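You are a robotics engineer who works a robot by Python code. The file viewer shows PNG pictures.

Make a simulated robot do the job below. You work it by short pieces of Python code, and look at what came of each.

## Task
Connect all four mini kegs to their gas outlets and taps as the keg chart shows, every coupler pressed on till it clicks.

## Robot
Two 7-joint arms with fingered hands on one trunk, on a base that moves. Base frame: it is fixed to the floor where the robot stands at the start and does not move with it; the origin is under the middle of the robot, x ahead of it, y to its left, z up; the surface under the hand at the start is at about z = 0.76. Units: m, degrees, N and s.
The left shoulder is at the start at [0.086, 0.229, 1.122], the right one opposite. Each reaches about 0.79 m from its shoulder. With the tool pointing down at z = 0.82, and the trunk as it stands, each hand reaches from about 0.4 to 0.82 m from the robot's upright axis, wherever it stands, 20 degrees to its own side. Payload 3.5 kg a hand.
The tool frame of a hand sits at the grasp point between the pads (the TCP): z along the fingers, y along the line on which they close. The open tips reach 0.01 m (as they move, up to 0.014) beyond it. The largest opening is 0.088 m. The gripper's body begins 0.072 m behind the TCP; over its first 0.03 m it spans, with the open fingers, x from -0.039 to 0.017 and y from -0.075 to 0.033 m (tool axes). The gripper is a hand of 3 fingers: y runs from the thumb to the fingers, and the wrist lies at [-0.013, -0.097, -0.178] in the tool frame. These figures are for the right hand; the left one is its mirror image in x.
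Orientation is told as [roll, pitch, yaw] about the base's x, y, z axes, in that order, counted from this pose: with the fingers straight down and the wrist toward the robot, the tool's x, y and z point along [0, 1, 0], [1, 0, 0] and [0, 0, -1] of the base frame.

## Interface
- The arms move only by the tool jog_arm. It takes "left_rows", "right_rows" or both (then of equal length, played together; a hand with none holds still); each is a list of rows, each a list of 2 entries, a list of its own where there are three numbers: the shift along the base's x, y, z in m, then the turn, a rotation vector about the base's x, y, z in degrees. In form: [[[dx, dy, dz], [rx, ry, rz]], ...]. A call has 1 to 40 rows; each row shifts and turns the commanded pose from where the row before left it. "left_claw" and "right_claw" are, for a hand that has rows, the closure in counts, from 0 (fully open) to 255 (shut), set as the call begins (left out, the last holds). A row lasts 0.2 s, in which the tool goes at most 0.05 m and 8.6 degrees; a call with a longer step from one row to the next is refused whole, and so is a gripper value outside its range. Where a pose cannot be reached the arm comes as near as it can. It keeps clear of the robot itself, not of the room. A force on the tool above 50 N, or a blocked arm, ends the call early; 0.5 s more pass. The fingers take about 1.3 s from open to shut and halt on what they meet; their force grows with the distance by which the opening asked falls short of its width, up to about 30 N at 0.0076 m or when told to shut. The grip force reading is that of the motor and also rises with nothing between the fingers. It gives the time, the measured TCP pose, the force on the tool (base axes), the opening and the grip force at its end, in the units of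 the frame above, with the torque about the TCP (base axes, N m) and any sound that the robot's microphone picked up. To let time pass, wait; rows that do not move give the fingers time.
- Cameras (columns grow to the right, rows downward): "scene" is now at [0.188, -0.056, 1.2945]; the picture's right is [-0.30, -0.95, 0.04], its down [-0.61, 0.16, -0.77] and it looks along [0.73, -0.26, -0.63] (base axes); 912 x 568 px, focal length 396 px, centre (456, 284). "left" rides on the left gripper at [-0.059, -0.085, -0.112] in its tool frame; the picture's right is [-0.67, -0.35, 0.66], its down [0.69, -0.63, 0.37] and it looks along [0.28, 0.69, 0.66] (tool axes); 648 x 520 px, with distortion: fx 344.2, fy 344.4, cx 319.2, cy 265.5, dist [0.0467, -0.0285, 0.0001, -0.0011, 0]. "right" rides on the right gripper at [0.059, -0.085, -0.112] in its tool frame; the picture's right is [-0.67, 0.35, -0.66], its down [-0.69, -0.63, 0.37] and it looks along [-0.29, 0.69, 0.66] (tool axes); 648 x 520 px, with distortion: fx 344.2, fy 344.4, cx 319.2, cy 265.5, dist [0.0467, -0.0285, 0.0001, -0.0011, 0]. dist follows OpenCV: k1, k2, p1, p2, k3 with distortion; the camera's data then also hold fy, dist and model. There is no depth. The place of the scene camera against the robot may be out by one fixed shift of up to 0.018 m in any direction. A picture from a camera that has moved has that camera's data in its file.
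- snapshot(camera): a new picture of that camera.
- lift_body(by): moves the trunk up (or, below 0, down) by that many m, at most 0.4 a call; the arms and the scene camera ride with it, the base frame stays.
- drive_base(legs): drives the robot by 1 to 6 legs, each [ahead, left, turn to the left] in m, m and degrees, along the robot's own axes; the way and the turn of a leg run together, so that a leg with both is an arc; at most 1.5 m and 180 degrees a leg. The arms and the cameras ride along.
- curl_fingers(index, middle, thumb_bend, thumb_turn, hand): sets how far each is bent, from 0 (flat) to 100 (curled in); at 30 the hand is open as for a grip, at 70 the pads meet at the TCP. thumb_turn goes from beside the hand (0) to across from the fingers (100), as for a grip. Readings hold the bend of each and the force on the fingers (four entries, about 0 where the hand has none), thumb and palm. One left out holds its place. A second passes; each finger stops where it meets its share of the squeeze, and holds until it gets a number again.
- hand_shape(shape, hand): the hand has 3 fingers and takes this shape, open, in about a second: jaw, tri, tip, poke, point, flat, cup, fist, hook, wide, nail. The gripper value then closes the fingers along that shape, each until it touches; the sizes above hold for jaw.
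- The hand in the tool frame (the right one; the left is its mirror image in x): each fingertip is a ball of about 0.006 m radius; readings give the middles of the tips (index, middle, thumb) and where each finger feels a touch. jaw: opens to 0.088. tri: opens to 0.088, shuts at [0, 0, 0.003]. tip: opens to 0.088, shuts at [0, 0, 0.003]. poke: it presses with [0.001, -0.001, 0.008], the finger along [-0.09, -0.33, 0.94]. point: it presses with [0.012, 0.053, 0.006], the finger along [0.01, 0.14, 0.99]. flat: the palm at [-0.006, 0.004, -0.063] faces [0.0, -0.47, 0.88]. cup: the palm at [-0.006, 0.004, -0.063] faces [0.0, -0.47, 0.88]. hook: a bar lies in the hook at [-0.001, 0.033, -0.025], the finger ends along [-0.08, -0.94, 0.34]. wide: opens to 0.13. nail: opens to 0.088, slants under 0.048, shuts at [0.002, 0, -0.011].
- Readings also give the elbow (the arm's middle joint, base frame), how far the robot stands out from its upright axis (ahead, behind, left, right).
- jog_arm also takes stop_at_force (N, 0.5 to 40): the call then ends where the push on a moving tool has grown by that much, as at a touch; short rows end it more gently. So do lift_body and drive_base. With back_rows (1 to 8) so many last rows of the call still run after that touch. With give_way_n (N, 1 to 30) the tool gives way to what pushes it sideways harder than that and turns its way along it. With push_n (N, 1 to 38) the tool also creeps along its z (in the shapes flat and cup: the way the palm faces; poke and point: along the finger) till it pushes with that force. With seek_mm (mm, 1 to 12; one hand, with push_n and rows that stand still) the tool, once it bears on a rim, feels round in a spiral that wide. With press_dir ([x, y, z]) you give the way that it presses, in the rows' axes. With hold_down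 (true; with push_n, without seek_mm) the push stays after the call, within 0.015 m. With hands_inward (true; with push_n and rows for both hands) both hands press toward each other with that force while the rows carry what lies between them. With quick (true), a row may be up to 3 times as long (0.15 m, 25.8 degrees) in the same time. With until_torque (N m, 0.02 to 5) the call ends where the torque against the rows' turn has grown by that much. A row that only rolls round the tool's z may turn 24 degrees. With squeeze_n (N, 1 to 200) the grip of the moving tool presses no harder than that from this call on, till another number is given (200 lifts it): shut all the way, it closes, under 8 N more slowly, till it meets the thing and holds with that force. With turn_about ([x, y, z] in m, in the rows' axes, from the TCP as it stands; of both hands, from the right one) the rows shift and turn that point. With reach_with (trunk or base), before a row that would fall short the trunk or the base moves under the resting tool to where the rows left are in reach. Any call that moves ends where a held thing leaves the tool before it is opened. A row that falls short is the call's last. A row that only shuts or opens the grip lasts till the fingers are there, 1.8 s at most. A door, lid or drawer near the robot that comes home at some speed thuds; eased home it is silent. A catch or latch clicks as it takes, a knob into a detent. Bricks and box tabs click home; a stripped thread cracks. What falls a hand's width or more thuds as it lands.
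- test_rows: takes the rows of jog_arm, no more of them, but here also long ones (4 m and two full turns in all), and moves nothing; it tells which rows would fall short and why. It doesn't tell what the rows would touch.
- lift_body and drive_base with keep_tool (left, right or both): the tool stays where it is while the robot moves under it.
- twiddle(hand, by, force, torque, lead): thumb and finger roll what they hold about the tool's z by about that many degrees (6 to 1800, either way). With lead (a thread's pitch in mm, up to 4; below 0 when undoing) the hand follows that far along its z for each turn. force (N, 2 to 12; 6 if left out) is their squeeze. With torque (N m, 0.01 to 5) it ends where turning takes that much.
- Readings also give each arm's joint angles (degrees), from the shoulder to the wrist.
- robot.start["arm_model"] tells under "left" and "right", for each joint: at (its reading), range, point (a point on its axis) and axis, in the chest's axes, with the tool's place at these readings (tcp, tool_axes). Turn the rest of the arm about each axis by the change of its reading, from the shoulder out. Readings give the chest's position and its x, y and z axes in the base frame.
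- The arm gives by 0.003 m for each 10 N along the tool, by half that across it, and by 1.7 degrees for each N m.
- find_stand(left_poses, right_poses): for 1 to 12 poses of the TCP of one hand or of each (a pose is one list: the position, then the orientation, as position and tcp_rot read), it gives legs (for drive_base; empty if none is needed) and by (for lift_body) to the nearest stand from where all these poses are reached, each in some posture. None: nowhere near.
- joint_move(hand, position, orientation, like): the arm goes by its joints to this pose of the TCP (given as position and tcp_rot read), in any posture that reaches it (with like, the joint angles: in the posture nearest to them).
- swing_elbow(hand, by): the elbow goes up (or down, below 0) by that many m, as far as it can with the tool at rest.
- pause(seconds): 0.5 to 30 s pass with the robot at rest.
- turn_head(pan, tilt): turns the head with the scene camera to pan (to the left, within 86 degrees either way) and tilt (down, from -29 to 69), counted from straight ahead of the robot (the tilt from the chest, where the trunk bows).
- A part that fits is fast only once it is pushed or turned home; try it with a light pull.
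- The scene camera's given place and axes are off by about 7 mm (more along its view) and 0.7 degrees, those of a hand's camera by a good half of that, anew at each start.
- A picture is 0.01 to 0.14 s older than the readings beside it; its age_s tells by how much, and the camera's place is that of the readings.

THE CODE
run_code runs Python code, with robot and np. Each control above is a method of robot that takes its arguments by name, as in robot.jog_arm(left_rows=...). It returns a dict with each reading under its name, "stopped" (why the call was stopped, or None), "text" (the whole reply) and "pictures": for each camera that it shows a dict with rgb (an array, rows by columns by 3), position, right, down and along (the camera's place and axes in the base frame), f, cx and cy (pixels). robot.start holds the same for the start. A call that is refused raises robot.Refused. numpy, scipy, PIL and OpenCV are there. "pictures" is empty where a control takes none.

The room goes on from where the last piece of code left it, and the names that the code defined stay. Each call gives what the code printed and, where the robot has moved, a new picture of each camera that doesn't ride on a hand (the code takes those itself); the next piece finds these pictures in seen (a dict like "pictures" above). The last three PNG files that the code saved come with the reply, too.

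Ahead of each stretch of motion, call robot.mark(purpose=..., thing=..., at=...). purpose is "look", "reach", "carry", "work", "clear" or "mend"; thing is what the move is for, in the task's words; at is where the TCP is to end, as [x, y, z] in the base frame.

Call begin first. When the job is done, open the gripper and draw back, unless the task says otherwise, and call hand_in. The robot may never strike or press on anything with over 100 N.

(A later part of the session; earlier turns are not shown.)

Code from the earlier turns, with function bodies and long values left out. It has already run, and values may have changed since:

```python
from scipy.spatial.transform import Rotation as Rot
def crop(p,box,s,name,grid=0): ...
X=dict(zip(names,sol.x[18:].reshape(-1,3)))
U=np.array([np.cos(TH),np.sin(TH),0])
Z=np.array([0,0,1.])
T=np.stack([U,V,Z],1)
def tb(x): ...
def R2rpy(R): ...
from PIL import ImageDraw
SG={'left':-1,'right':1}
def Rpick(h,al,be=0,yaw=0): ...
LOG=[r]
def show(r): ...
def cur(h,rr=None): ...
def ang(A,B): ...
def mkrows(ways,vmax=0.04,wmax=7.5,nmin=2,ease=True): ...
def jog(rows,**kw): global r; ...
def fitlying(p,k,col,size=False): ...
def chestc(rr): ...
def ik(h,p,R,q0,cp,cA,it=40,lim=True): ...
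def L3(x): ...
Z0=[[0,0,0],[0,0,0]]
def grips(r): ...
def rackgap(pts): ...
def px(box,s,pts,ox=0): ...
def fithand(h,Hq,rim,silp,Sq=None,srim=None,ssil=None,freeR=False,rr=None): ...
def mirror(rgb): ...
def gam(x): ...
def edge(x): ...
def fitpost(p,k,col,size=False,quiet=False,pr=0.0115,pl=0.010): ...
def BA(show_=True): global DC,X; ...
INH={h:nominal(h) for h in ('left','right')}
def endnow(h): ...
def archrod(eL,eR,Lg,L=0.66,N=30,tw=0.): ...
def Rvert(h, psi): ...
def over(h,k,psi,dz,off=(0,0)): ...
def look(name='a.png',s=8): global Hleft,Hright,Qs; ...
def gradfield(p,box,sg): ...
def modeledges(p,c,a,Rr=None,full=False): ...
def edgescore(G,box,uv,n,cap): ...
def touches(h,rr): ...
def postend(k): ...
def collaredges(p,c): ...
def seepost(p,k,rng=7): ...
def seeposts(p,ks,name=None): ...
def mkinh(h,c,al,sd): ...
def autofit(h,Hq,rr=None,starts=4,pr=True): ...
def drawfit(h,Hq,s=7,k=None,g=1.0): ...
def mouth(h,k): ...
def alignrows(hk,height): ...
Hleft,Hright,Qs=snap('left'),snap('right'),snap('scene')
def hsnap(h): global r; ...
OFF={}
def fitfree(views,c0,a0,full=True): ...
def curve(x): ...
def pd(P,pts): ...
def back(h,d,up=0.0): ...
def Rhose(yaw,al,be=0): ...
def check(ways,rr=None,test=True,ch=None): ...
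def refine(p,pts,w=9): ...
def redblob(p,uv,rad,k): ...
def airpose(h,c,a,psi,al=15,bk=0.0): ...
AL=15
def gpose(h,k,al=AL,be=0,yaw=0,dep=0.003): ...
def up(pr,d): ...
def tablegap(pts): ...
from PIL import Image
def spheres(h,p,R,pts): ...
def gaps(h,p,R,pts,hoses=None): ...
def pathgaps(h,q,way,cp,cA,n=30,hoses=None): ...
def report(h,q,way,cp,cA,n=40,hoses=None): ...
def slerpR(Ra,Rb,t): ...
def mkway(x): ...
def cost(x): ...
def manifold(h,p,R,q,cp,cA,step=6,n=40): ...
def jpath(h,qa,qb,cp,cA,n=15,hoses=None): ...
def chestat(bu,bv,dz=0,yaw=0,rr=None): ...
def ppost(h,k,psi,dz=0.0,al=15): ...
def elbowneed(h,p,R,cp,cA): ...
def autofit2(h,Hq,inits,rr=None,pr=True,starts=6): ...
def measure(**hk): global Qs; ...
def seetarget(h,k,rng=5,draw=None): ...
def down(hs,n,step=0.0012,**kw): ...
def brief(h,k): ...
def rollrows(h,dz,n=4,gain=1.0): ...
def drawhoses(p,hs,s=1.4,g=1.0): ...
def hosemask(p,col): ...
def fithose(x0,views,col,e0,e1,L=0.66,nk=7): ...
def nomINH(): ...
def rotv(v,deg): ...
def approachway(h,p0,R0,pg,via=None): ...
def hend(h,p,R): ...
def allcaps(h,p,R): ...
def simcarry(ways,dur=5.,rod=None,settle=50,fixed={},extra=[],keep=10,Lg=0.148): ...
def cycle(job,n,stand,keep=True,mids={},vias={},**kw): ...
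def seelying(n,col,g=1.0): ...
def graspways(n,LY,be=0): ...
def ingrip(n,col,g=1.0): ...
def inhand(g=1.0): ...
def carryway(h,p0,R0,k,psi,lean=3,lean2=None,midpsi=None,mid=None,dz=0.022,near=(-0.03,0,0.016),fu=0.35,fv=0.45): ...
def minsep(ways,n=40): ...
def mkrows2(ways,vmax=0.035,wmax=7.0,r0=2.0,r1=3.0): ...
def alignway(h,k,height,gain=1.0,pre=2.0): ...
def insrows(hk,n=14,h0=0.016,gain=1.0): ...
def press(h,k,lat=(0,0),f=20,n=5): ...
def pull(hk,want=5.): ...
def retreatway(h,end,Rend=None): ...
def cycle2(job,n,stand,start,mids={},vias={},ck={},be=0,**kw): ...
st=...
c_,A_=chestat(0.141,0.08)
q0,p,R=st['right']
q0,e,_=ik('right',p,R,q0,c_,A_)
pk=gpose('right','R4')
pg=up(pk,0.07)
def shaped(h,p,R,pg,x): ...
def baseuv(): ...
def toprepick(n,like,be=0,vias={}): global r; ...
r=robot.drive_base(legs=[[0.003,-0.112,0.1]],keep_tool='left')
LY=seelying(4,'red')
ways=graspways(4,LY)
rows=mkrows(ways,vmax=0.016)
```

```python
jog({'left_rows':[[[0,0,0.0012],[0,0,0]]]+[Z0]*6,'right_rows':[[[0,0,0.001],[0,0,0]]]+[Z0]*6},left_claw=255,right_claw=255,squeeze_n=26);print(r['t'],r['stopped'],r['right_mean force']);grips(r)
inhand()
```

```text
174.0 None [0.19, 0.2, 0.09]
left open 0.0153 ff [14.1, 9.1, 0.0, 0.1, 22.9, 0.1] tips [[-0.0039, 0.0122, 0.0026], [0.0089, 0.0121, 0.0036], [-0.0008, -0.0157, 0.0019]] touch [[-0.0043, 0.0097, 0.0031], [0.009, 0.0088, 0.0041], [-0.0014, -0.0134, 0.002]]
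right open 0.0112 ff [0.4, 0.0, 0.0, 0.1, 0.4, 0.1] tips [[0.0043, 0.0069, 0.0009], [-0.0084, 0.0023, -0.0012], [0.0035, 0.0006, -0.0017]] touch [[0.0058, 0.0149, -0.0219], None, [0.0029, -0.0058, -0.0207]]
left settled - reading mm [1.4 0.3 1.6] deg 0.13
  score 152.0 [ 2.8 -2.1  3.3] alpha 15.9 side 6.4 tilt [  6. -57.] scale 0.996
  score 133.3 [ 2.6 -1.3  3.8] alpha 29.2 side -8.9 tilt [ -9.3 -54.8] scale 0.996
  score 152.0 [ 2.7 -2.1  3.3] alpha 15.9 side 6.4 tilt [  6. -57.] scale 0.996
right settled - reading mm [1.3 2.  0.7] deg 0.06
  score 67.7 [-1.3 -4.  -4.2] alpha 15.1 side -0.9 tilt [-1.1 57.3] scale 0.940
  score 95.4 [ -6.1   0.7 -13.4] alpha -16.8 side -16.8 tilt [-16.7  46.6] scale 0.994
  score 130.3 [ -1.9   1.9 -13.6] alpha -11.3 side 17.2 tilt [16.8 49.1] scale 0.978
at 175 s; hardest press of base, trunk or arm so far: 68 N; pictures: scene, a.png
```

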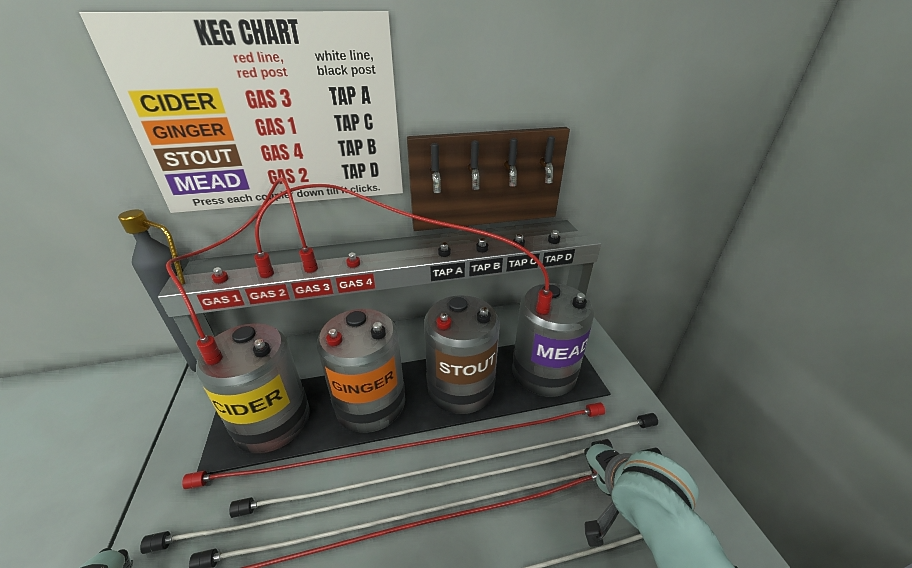

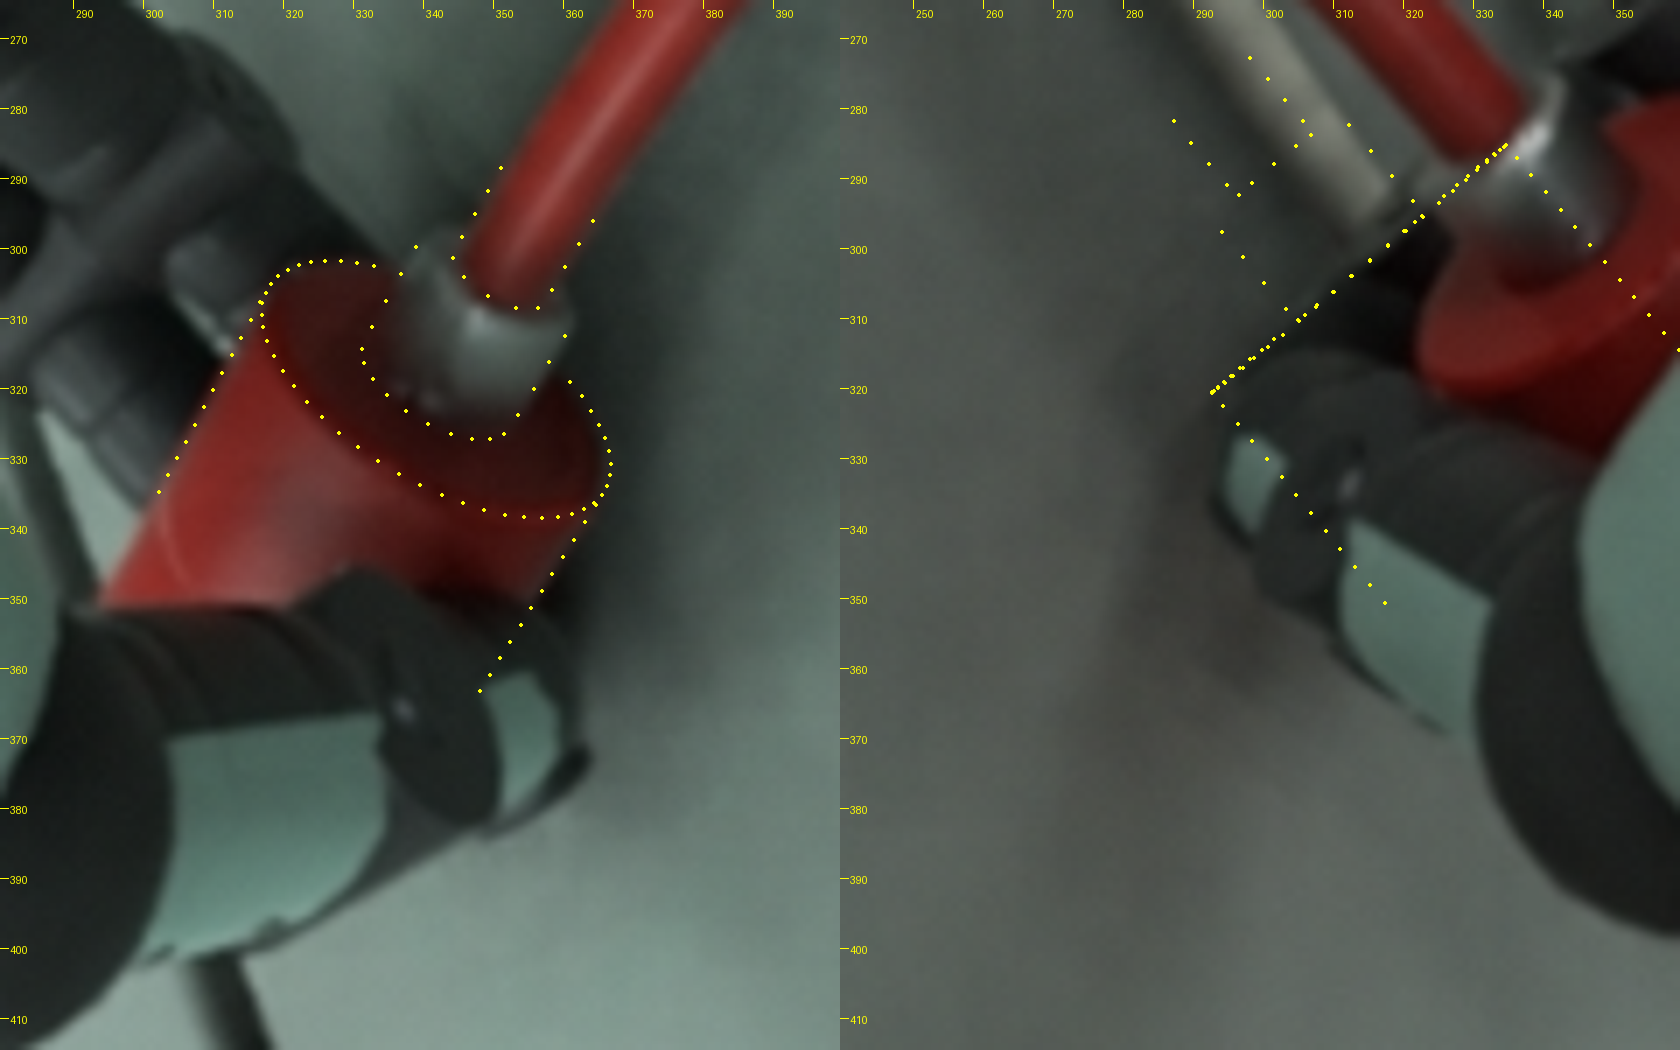

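```python
grips(LOG[-2]);print(LOG[-2]['right_bend'],LOG[-1]['right_bend'],LOG[-2]['right_moment'],np.round(tb(LOG[-2]['right_position']),4),np.round(tb(LOG[-1]['right_position']),4),np.round(tb(cur('right')[0]),4),np.round(tb(X['R4']),4))
for x in LOG[-16:]:
    if tb(x['right_position'])[2]<0.8: print(x['t'],np.round(tb(x['right_position']),4),np.round(tb(x['left_position']),4),x['right_fingertips'])
Image.fromarray((255*(Hright['rgb']/255.)**0.7).astype(np.uint8)).resize((1296,1040),Image.BICUBIC).save('a.png')
```

```text
left open 0.037 ff [0.0, 0.1, 0.0, 0.0, 0.0, 0.0] tips [[-0.0054, 0.0236, 0.0036], [0.0096, 0.0241, 0.0025], [0.0003, -0.0254, 0.0017]] touch None
right open 0.0322 ff [0.1, 0.0, 0.0, 0.0, 0.0, 0.0] tips [[0.0047, 0.022, 0.0035], [-0.009, 0.0204, 0.0044], [0.0005, -0.0222, 0.0022]] touch None
[55.0, 56.0, 54.0, 100.0] [71.0, 73.0, 66.0, 100.0] [-0.01, -0.12, -0.02] [ 0.5711 -0.2772  0.7738] [ 0.5708 -0.277   0.7736] [ 0.5721 -0.275   0.7743] [ 0.5722 -0.2786  0.772 ]
136.3 [ 0.5391 -0.3789  0.7761] [0.537 0.318 0.774] [[0.0053, 0.0241, 0.003], [-0.009, 0.0237, 0.0033], [0.0001, -0.0243, 0.0025]]
138.9 [ 0.5395 -0.3791  0.7766] [0.5368 0.318  0.774 ] [[0.0068, 0.0116, 0.0026], [-0.009, 0.0128, 0.0025], [0.0006, -0.0164, 0.0019]]
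172.0 [ 0.5711 -0.2772  0.7738] [0.5694 0.4198 0.772 ] [[0.0047, 0.022, 0.0035], [-0.009, 0.0204, 0.0044], [0.0005, -0.0222, 0.0022]]
174.0 [ 0.5708 -0.277   0.7736] [0.5704 0.419  0.7738] [[0.0043, 0.0069, 0.0009], [-0.0084, 0.0023, -0.0012], [0.0035, 0.0006, -0.0017]]
at 175 s; hardest press of base, trunk or arm so far: 68 N; pictures: a.png
```

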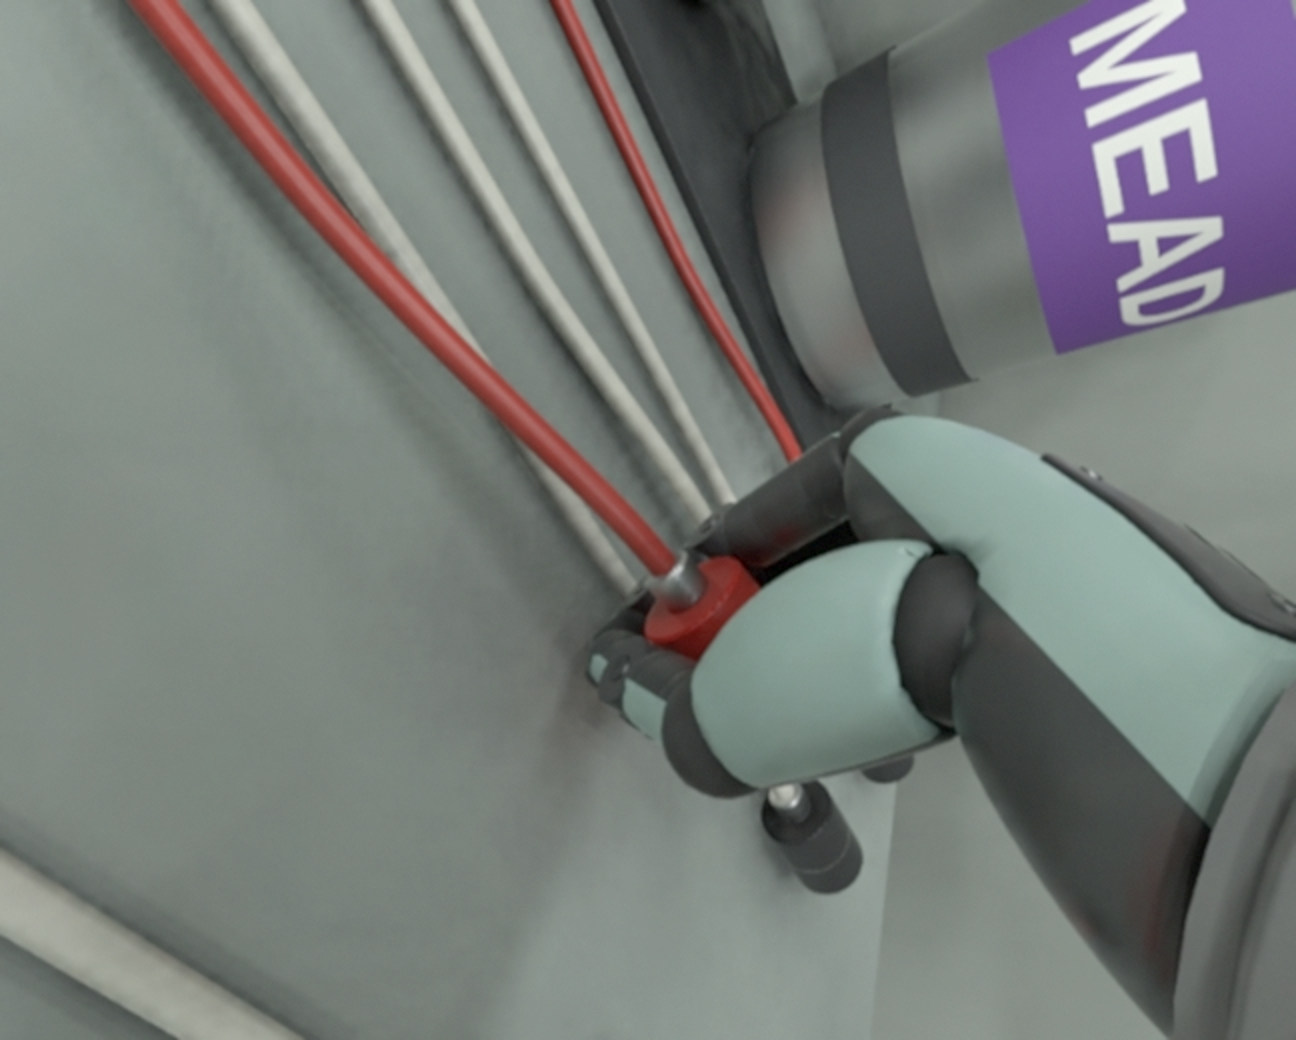

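```python
robot.mark(purpose='mend',thing='red coupler that rode up into the right hand',at=L3(cur('right')[0]-0.008*U+0.002*Z))
d=-0.008*U+0.002*Z
jog({'right_rows':[[L3(d/2),[0,0,0]]]*2})
jog({'right_rows':[Z0]*5},right_claw=150);print(r['stopped'],r['right_mean force'],r['right_moment']);grips(r)
Hq=hsnap('right');X['R4']=X['R4']-0.006*U
m,x=fitlying(Hq,'R4','red');pt,R=cur('right');print('in tool',np.round(R.T@(m[0]-pt)*1000,1),np.round(tb(pt),4),np.round(tb(LOG[-1]['right_position']),4))
box=(220,235,390,415);im=crop((255*(Hq['rgb']/255.)**0.8).astype(np.uint8),box,6,'/tmp/t.jpg',20);d=ImageDraw.Draw(im)
for x_,y_ in (modeledges(Hq,m[0],-m[1],full=True)[0]-box[:2]+.5)*6: d.ellipse([x_-1.5,y_-1.5,x_+1.5,y_+1.5],fill='yellow')
im.save('a.png')
```

```text
None [-0.06, 0.21, 0.04] [-0.01, 0.0, -0.02]
left open 0.0147 ff [14.4, 10.8, 0.1, 0.0, 25.2, 0.0] tips [[-0.0039, 0.0122, 0.0026], [0.0093, 0.0118, 0.0039], [0.0003, -0.0159, 0.0014]] touch [[-0.0042, 0.01, 0.0033], [0.0087, 0.0084, 0.0044], [0.0001, -0.0127, 0.0024]]
right open 0.0361 ff [0.0, 0.1, 0.0, 0.0, 0.1, 0.0] tips [[0.005, 0.0245, 0.0026], [-0.0098, 0.0231, 0.0035], [0.0006, -0.0247, 0.0018]] touch None
right settled - reading mm [-0.4  0.8  0.5] deg 0.05
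R4 du,dv mm, yaw, R, L [-2.22  0.46 -3.48 11.5  28.  ] n 53 med 0.67
in tool [-1.3  0.6  5. ] [ 0.5634 -0.2755  0.7765] [ 0.5638 -0.2763  0.776 ]
at 178 s; hardest press of base, trunk or arm so far: 68 N; pictures: scene, a.png
```

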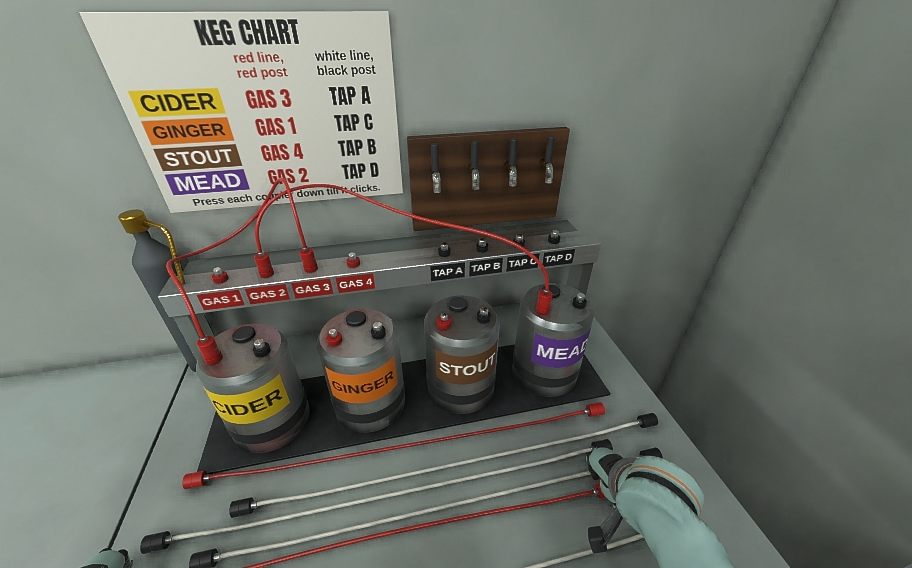

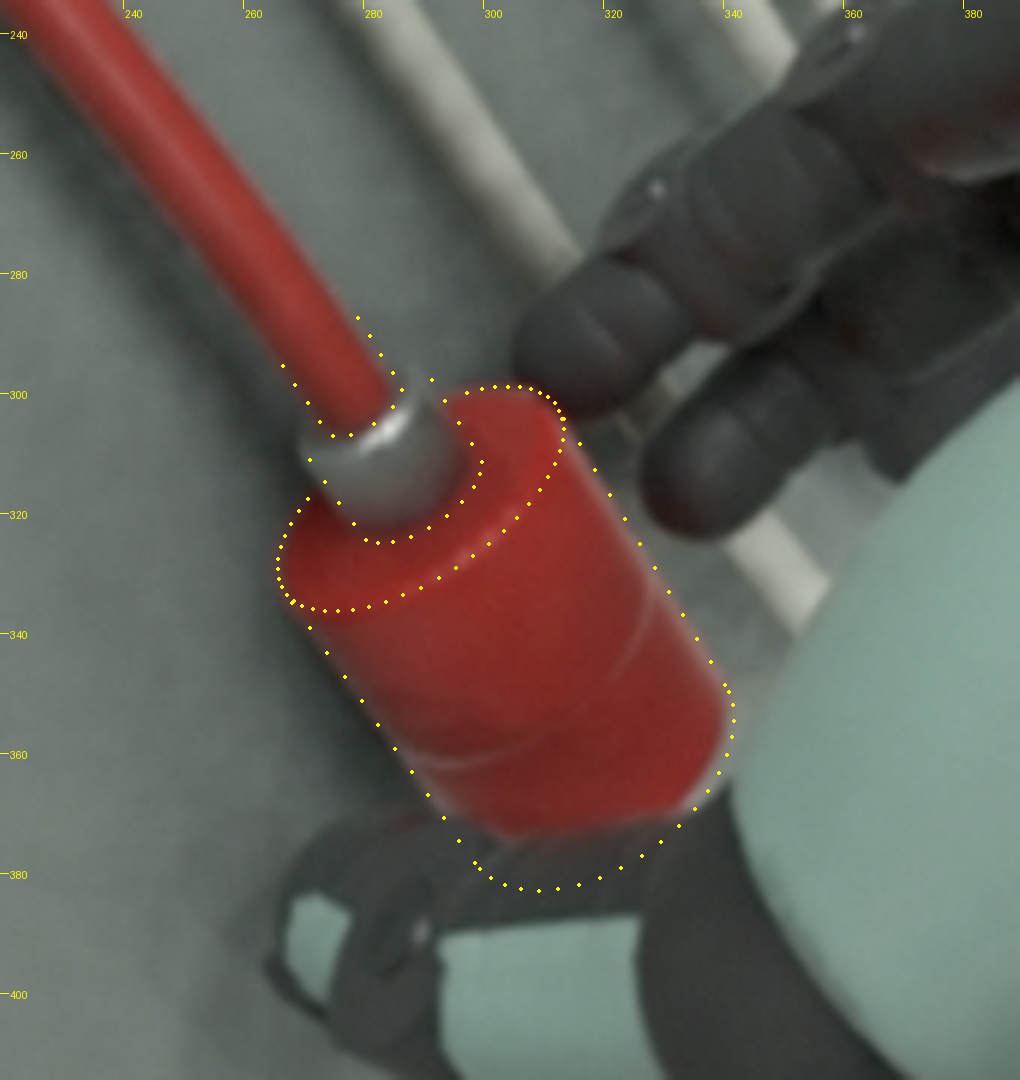

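```python
jog({'right_rows':[Z0]*7},right_claw=255,squeeze_n=26);print(r['t'],r['stopped'],r['right_mean force']);grips(r)
INH['right']=mkinh('right',[-1.5,0,4.5],15,0);inhand()
```

```text
180.1 None [-0.19, 0.12, 0.97]
left open 0.0146 ff [14.5, 10.7, 0.0, 0.1, 25.3, 0.0] tips [[-0.0039, 0.0122, 0.0026], [0.0093, 0.0118, 0.0039], [0.0003, -0.0159, 0.0014]] touch [[-0.0031, 0.0095, 0.0026], [0.0084, 0.0096, 0.004], [0.0005, -0.0134, 0.0023]]
right open 0.0145 ff [14.4, 7.0, 0.0, 0.0, 22.4, 0.0] tips [[0.0054, 0.0133, 0.0027], [-0.0099, 0.0124, 0.003], [0.0002, -0.0158, 0.0023]] touch [[0.0049, 0.0107, 0.0032], [-0.0096, 0.0087, 0.0038], [0.0, -0.0131, 0.0028]]
left settled - reading mm [1.4 0.3 1.6] deg 0.16
  score 152.3 [ 3.5 -1.9  3.1] alpha 16.0 side 3.5 tilt [  3.1 -57.2] scale 0.996
  score 152.4 [ 3.6 -1.8  3.2] alpha 15.9 side 3.6 tilt [  3.2 -57.2] scale 0.996
  score 152.3 [ 3.6 -1.9  3.1] alpha 15.9 side 3.6 tilt [  3.2 -57.2] scale 0.996
right settled - reading mm [-0.4  0.8  0.4] deg 0.07
  score 145.9 [-1.1 -1.5  5.3] alpha 15.0 side 3.0 tilt [ 2.8 57.2] scale 0.998
  score 145.9 [-1.1 -1.5  5.4] alpha 15.0 side 3.0 tilt [ 2.8 57.2] scale 0.998
  score 143.8 [-1.2 -1.7  5.1] alpha 11.9 side 5.1 tilt [ 4.9 57. ] scale 0.996
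at 180 s; hardest press of base, trunk or arm so far: 68 N; pictures: scene, a.png
```

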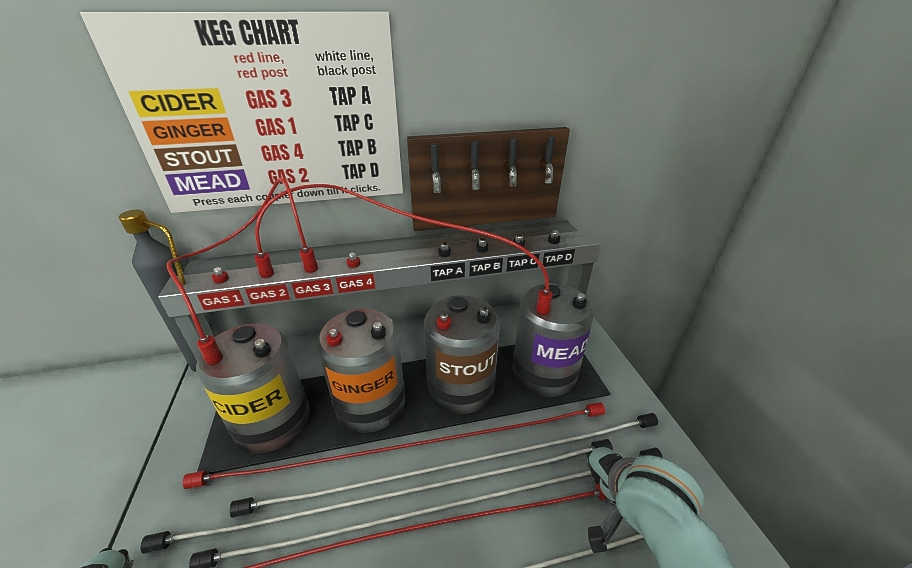

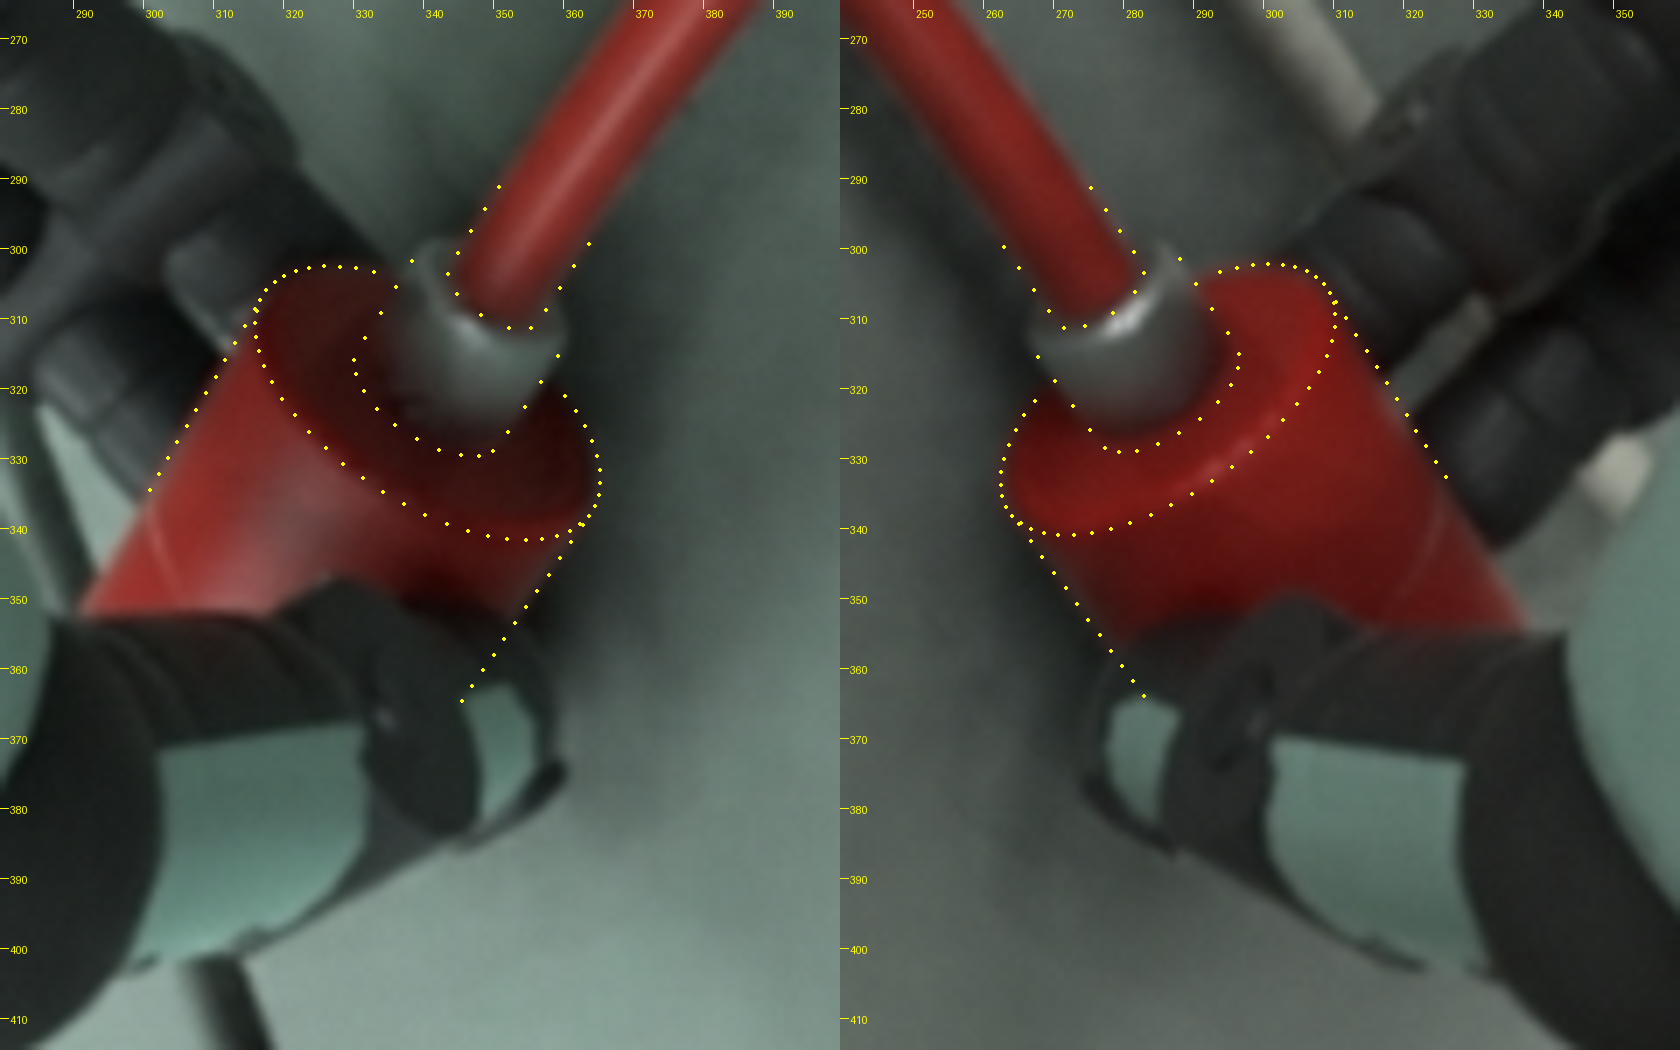

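```python
def gpose(h,k,al=AL,be=0,yaw=0,dep=0.004):
    R=Rpick(h,al,be,yaw);return X[k]-R@[-0.0025*SG[h],0,dep],R
INH['left']=mkinh('left',[3.5,-1.5,3.3],17,1.5);INH['right']=mkinh('right',[-1.5,-1.2,5.3],17,1.5)
cp,cA=chestc(r)
cw={'left':carryway('left',*cur('left'),'G4',43,3,8,mid=(0.74,0.19,1.08),fu=0.5),'right':carryway('right',*cur('right'),'SR',43,3,8,mid=(0.67,-0.15,1.05),fu=0.5)}
for h in cw: report(h,np.array(r[h+'_joint angles']),cw[h],cp,cA)
minsep(cw)
rod,tr,caps=simcarry(cw,Lg=0.14);print('mid',[tuple(np.round(x[15][[0,2]],2).tolist()) for x in tr[3:]],'final',np.round(rod.x[15],2))
rows=mkrows2(cw);tx=robot.test_rows(**rows)['text'].split('\n')[0];print(len(rows['left_rows']),tx)
```

```text
left end q [ 74.  12. -42.  43.  -2. -39. 155.] err 0.000 limit margin [ 93.  35.  87.  18. 119.  93.  17.] {'table': '0.123@0.00', 'handtable': '0.001@0.00', 'rack': '1.000@0.00', 'keg': '0.077@1.00', 'mani': '0.033@1.00', 'hose': '0.010@1.00'}
right end q [ 32. -17.  17.  98.  13. -49.  69.] err 0.000 limit margin [ 64.   2. 120.  12. 102.  55.  99.] {'table': '0.082@0.59', 'handtable': '0.003@0.00', 'rack': '0.130@0.00', 'keg': '0.028@1.00', 'mani': '0.088@1.00', 'hose': '0.078@1.00'}
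hand-hand gap 0.142 TCP span start 0.695 max 0.695
mid [(0.68, 0.85), (0.75, 0.91), (0.79, 0.97), (0.91, 1.23), (1.02, 1.13), (1.02, 1.11)] final [ 1.02 -0.15  1.12]
25 every row is in reach
at 180 s; hardest press of base, trunk or arm so far: 68 N; pictures: scene
```

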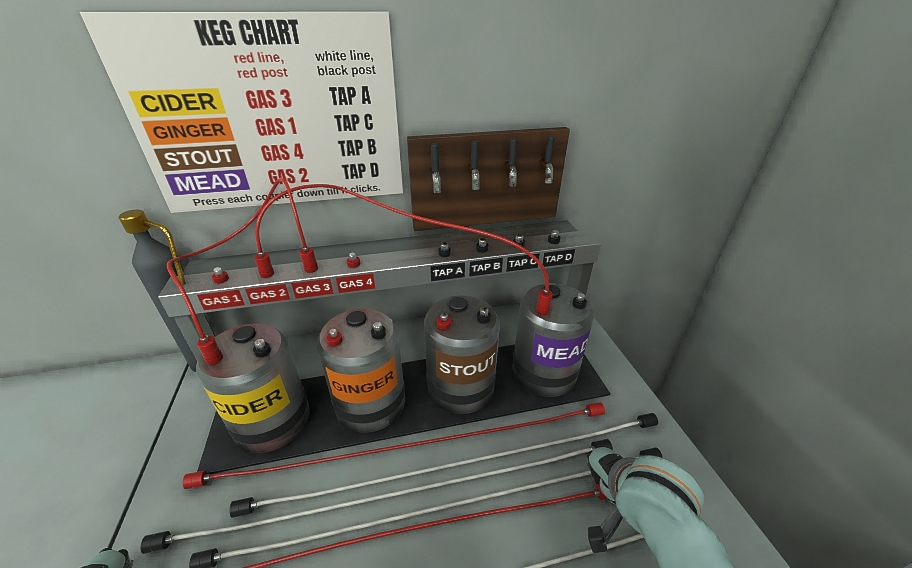

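```python
cw={'left':carryway('left',*cur('left'),'G4',43,0,8,mid=(0.68,0.20,1.09),fu=0.5),'right':carryway('right',*cur('right'),'SR',43,0,8,mid=(0.66,-0.14,1.08),fu=0.6)}
for h in cw: report(h,np.array(r[h+'_joint angles']),cw[h],cp,cA)
minsep(cw)
for Lg in (0.135,0.148):
    rod,tr,caps=simcarry(cw,Lg=Lg,keep=20);print('mid',[tuple(np.round(x[15][[0,2]],2).tolist()) for x in tr[8:]],'final',np.round(rod.x[15],2))
rows=mkrows2(cw);tx=robot.test_rows(**rows)['text'].split('\n')[0];print(len(rows['left_rows']),tx)
```

```text
left end q [ 74.  12. -44.  43.  -1. -39. 157.] err 0.000 limit margin [ 90.  35.  87.   9. 123.  88.  15.] {'table': '0.123@0.00', 'handtable': '0.001@0.00', 'rack': '1.000@0.00', 'keg': '0.077@1.00', 'mani': '0.033@1.00', 'hose': '0.010@1.00'}
right end q [ 32. -16.  16.  98.  13. -49.  70.] err 0.000 limit margin [ 64.   3. 120.   9. 101.  53.  97.] {'table': '0.079@0.59', 'handtable': '0.003@0.00', 'rack': '0.130@0.00', 'keg': '0.028@1.00', 'mani': '0.088@1.00', 'hose': '0.078@1.00'}
hand-hand gap 0.142 TCP span start 0.695 max 0.695
mid [(0.68, 0.88), (0.74, 0.92), (0.78, 0.97), (0.83, 1.07), (0.86, 1.14), (0.88, 1.17), (0.94, 1.16), (1.0, 1.11), (1.02, 1.06), (1.02, 1.05), (1.02, 1.05), (1.02, 1.05)] final [ 1.02 -0.15  1.06]
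mid [(0.73, 0.91), (0.79, 0.99), (0.82, 1.1), (0.82, 1.19), (0.83, 1.24), (0.83, 1.27), (0.85, 1.31), (0.9, 1.3), (0.96, 1.26), (1.02, 1.17), (1.02, 1.16), (1.02, 1.18)] final [ 1.02 -0.14  1.18]
27 every row is in reach
at 180 s; hardest press of base, trunk or arm so far: 68 N; pictures: scene
```

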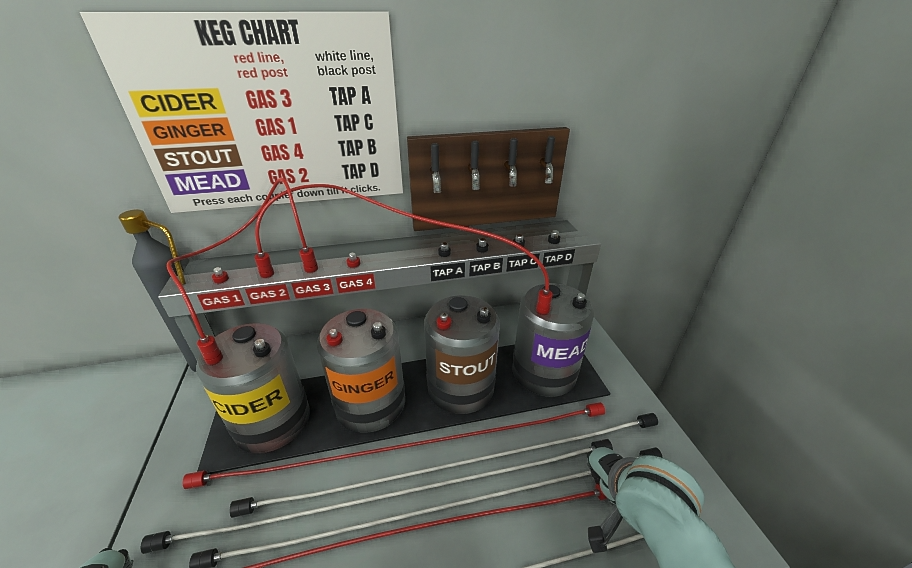

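```python
robot.mark(purpose='carry',thing='red gas line to GAS 4 and STOUT red post',at=L3(cw['left'][-1][1]))
jog(rows);show(r);grips(r)
measure(left='G4',right='SR')
```

```text
t 186.0 stopped None
left uvz [0.9431 0.0825 1.0535] rot [-72.4, -1.2, 29.9] F [-0.7  1.1  0.9] open 0.0146 grip 25.4 elbow [0.48  0.291 1.102] q [72.5, 10.8, -38.7, 42.6, -3.3, -39.9, 153.7]
right uvz [ 0.799  -0.0703  1.0032] rot [73.1, -1.6, -64.3] F [-0.8 -0.5  0. ] open 0.0136 grip 26.0 elbow [ 0.339 -0.19   0.936] q [29.6, 10.4, -9.5, 98.3, 5.3, -50.7, 112.7]
   left joints allow a turn about the tool's z of: [10.0, -10.0]
   right joints allow a turn about the tool's z of: [90.0, -320.0]
   trunk travel left (down, up): [-0.274, 0.18]
   robot x, y, heading: [0.1597, 0.0372, -17.5]
   stands out: [0.822, 0.257, 0.284, 0.347]
   chest position: [0.1717, 0.0117, 1.2008]
   hardest press of base, trunk or arm so far: 68 N
   stops so far: 3
left open 0.0146 ff [14.7, 8.6, 0.0, 0.0, 23.6, 0.0] tips [[-0.0039, 0.0122, 0.0026], [0.0099, 0.0113, 0.0029], [0.0013, -0.0164, 0.0022]] touch [[-0.0047, 0.0106, 0.0029], [0.0101, 0.0086, 0.0041], [0.0014, -0.0123, 0.0026]]
right open 0.0136 ff [15.5, 6.4, 0.0, 0.1, 22.2, 0.0] tips [[0.0054, 0.0133, 0.0027], [-0.0089, 0.0113, 0.0032], [-0.0017, -0.014, 0.0018]] touch [[0.005, 0.0094, 0.0031], [-0.0092, 0.0088, 0.0059], [-0.0012, -0.0117, 0.0032]]
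left settled - reading mm [ 0.4  1.  -0.7] deg 0.08
  score 161.4 [ 4.5 -1.3  3.9] alpha 18.9 side 1.5 tilt [-0.8  1. ] scale 0.996
  score 161.4 [ 4.5 -1.3  3.8] alpha 18.8 side 1.4 tilt [-0.8  0.9] scale 0.996
  score 161.4 [ 4.5 -1.3  3.9] alpha 18.9 side 1.5 tilt [-0.8  1. ] scale 0.996
left G4 mouth - collar top, mm [ 3.4  4.5 12.4]
right settled - reading mm [0.4 1.9 0.3] deg 0.08
  score 152.5 [-0.3 -1.3  7.3] alpha 20.7 side -1.8 tilt [-5.2 -0.1] scale 0.996
  score 152.5 [-0.3 -1.3  7.2] alpha 20.8 side -1.8 tilt [-5.2 -0.1] scale 0.996
  score 152.6 [-0.4 -1.3  7.4] alpha 20.7 side -1.7 tilt [-5.1 -0.1] scale 0.996
right SR mouth - collar top, mm [ 3.1  1.1 20.9]
at 186 s; hardest press of base, trunk or arm so far: 68 N; pictures: scene, a.png, b.png
```

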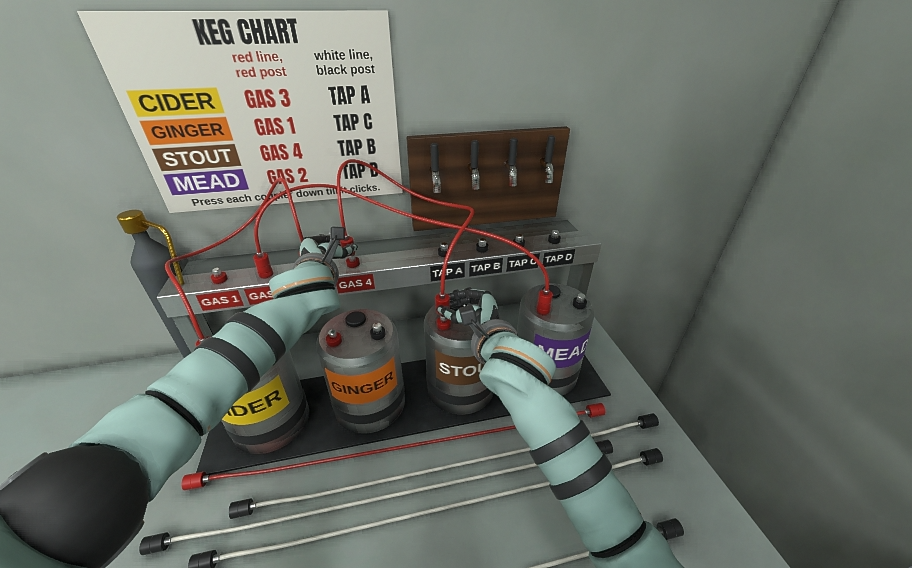

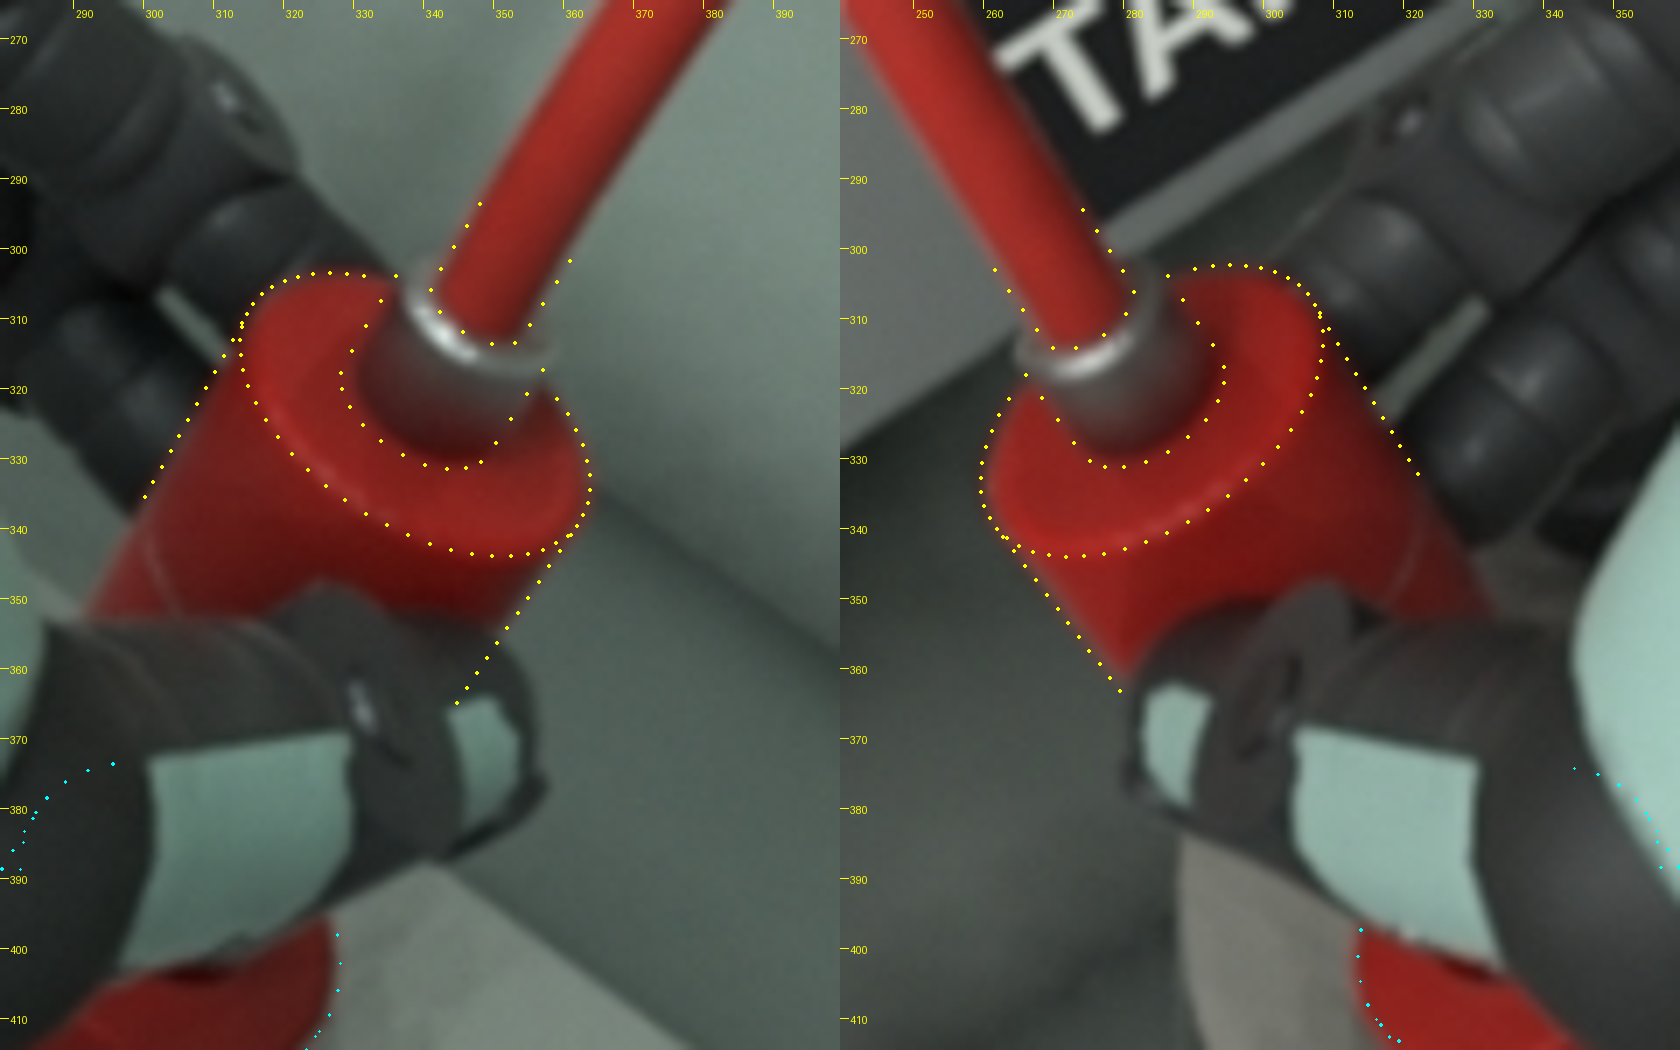

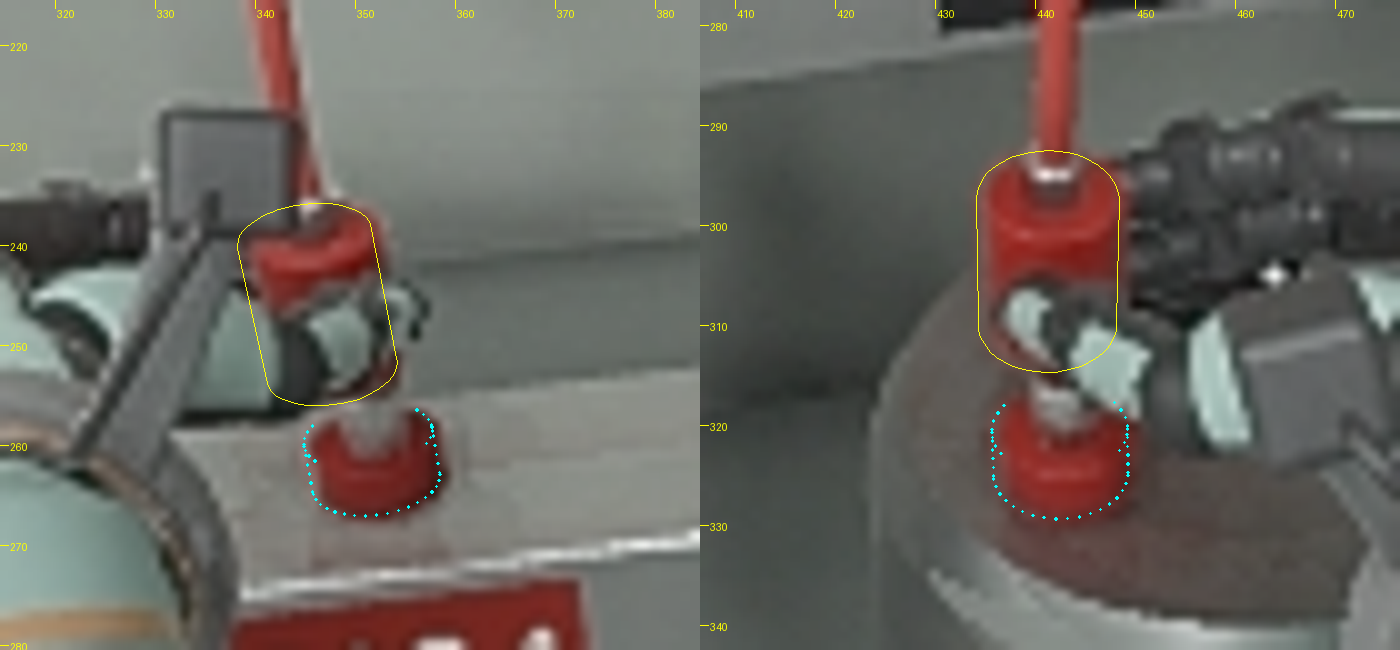

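```python
t=robot.test_rows(left_rows=[Z0],right_rows=[Z0]);print(t['text'])
for h in ('left','right'):
    p,R=cur(h);print(h,np.round([p+R@np.array(x) for x in r[h+'_fingertips']],4).tolist(),'planned TCP',np.round(tb(cw[h][-1][1]),4),'now',np.round(tb(p),4),'rot err',round(ang(R,cw[h][-1][2]),2))
for h,k in (('left','G4'),('right','SR')): OFF[k]=seetarget(h,k)
print(r['text'][:300])
```

```text
every row is in reach
left fingertips at the last pose, as now bent (base frame): [[0.932, -0.208, 1.064], [0.929, -0.204, 1.05], [0.906, -0.22, 1.059]]
right fingertips at the last pose, as now bent (base frame): [[0.75, -0.319, 1.008], [0.746, -0.32, 0.994], [0.736, -0.296, 1.0]]
left [[0.9365, -0.2043, 1.056], [0.934, -0.2013, 1.0427], [0.9108, -0.2168, 1.0505]] planned TCP [0.9406 0.0789 1.0614] now [0.9434 0.0836 1.0528] rot err 1.25
right [[0.7502, -0.3183, 1.0083], [0.7462, -0.3185, 0.9944], [0.7358, -0.2952, 1.001]] planned TCP [ 0.7992 -0.0679  1.0053] now [ 0.7994 -0.0685  1.0035] rot err 0.21
G4 seen off by du,dv mm [-0.2  0.3] px (np.float64(-0.75), np.float64(-0.25)) pts 25 score 37
SR seen off by du,dv mm [-0.5  0.2] px (np.float64(0.0), np.float64(1.0)) pts 24 score 26
t: 186.0
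left_position: [0.9235, -0.2081, 1.0535]
left_tcp_rot: [-72.4, -1.2, 29.9]
left_ft_force: [-0.3, 1.3, 0.9]
left_moment: [0.0, 0.0, 0.02]
left_opening: 0.0146
left_finger_force: 25.4
left_shape: jaw
left_bend: [64.0, 64.0, 60.0, 100.0]
left_finger forces: [14.7, 8.6, 0.0, 0.0, 23.6, 0.0]
lef
at 186 s; hardest press of base, trunk or arm so far: 68 N; pictures: scene
```

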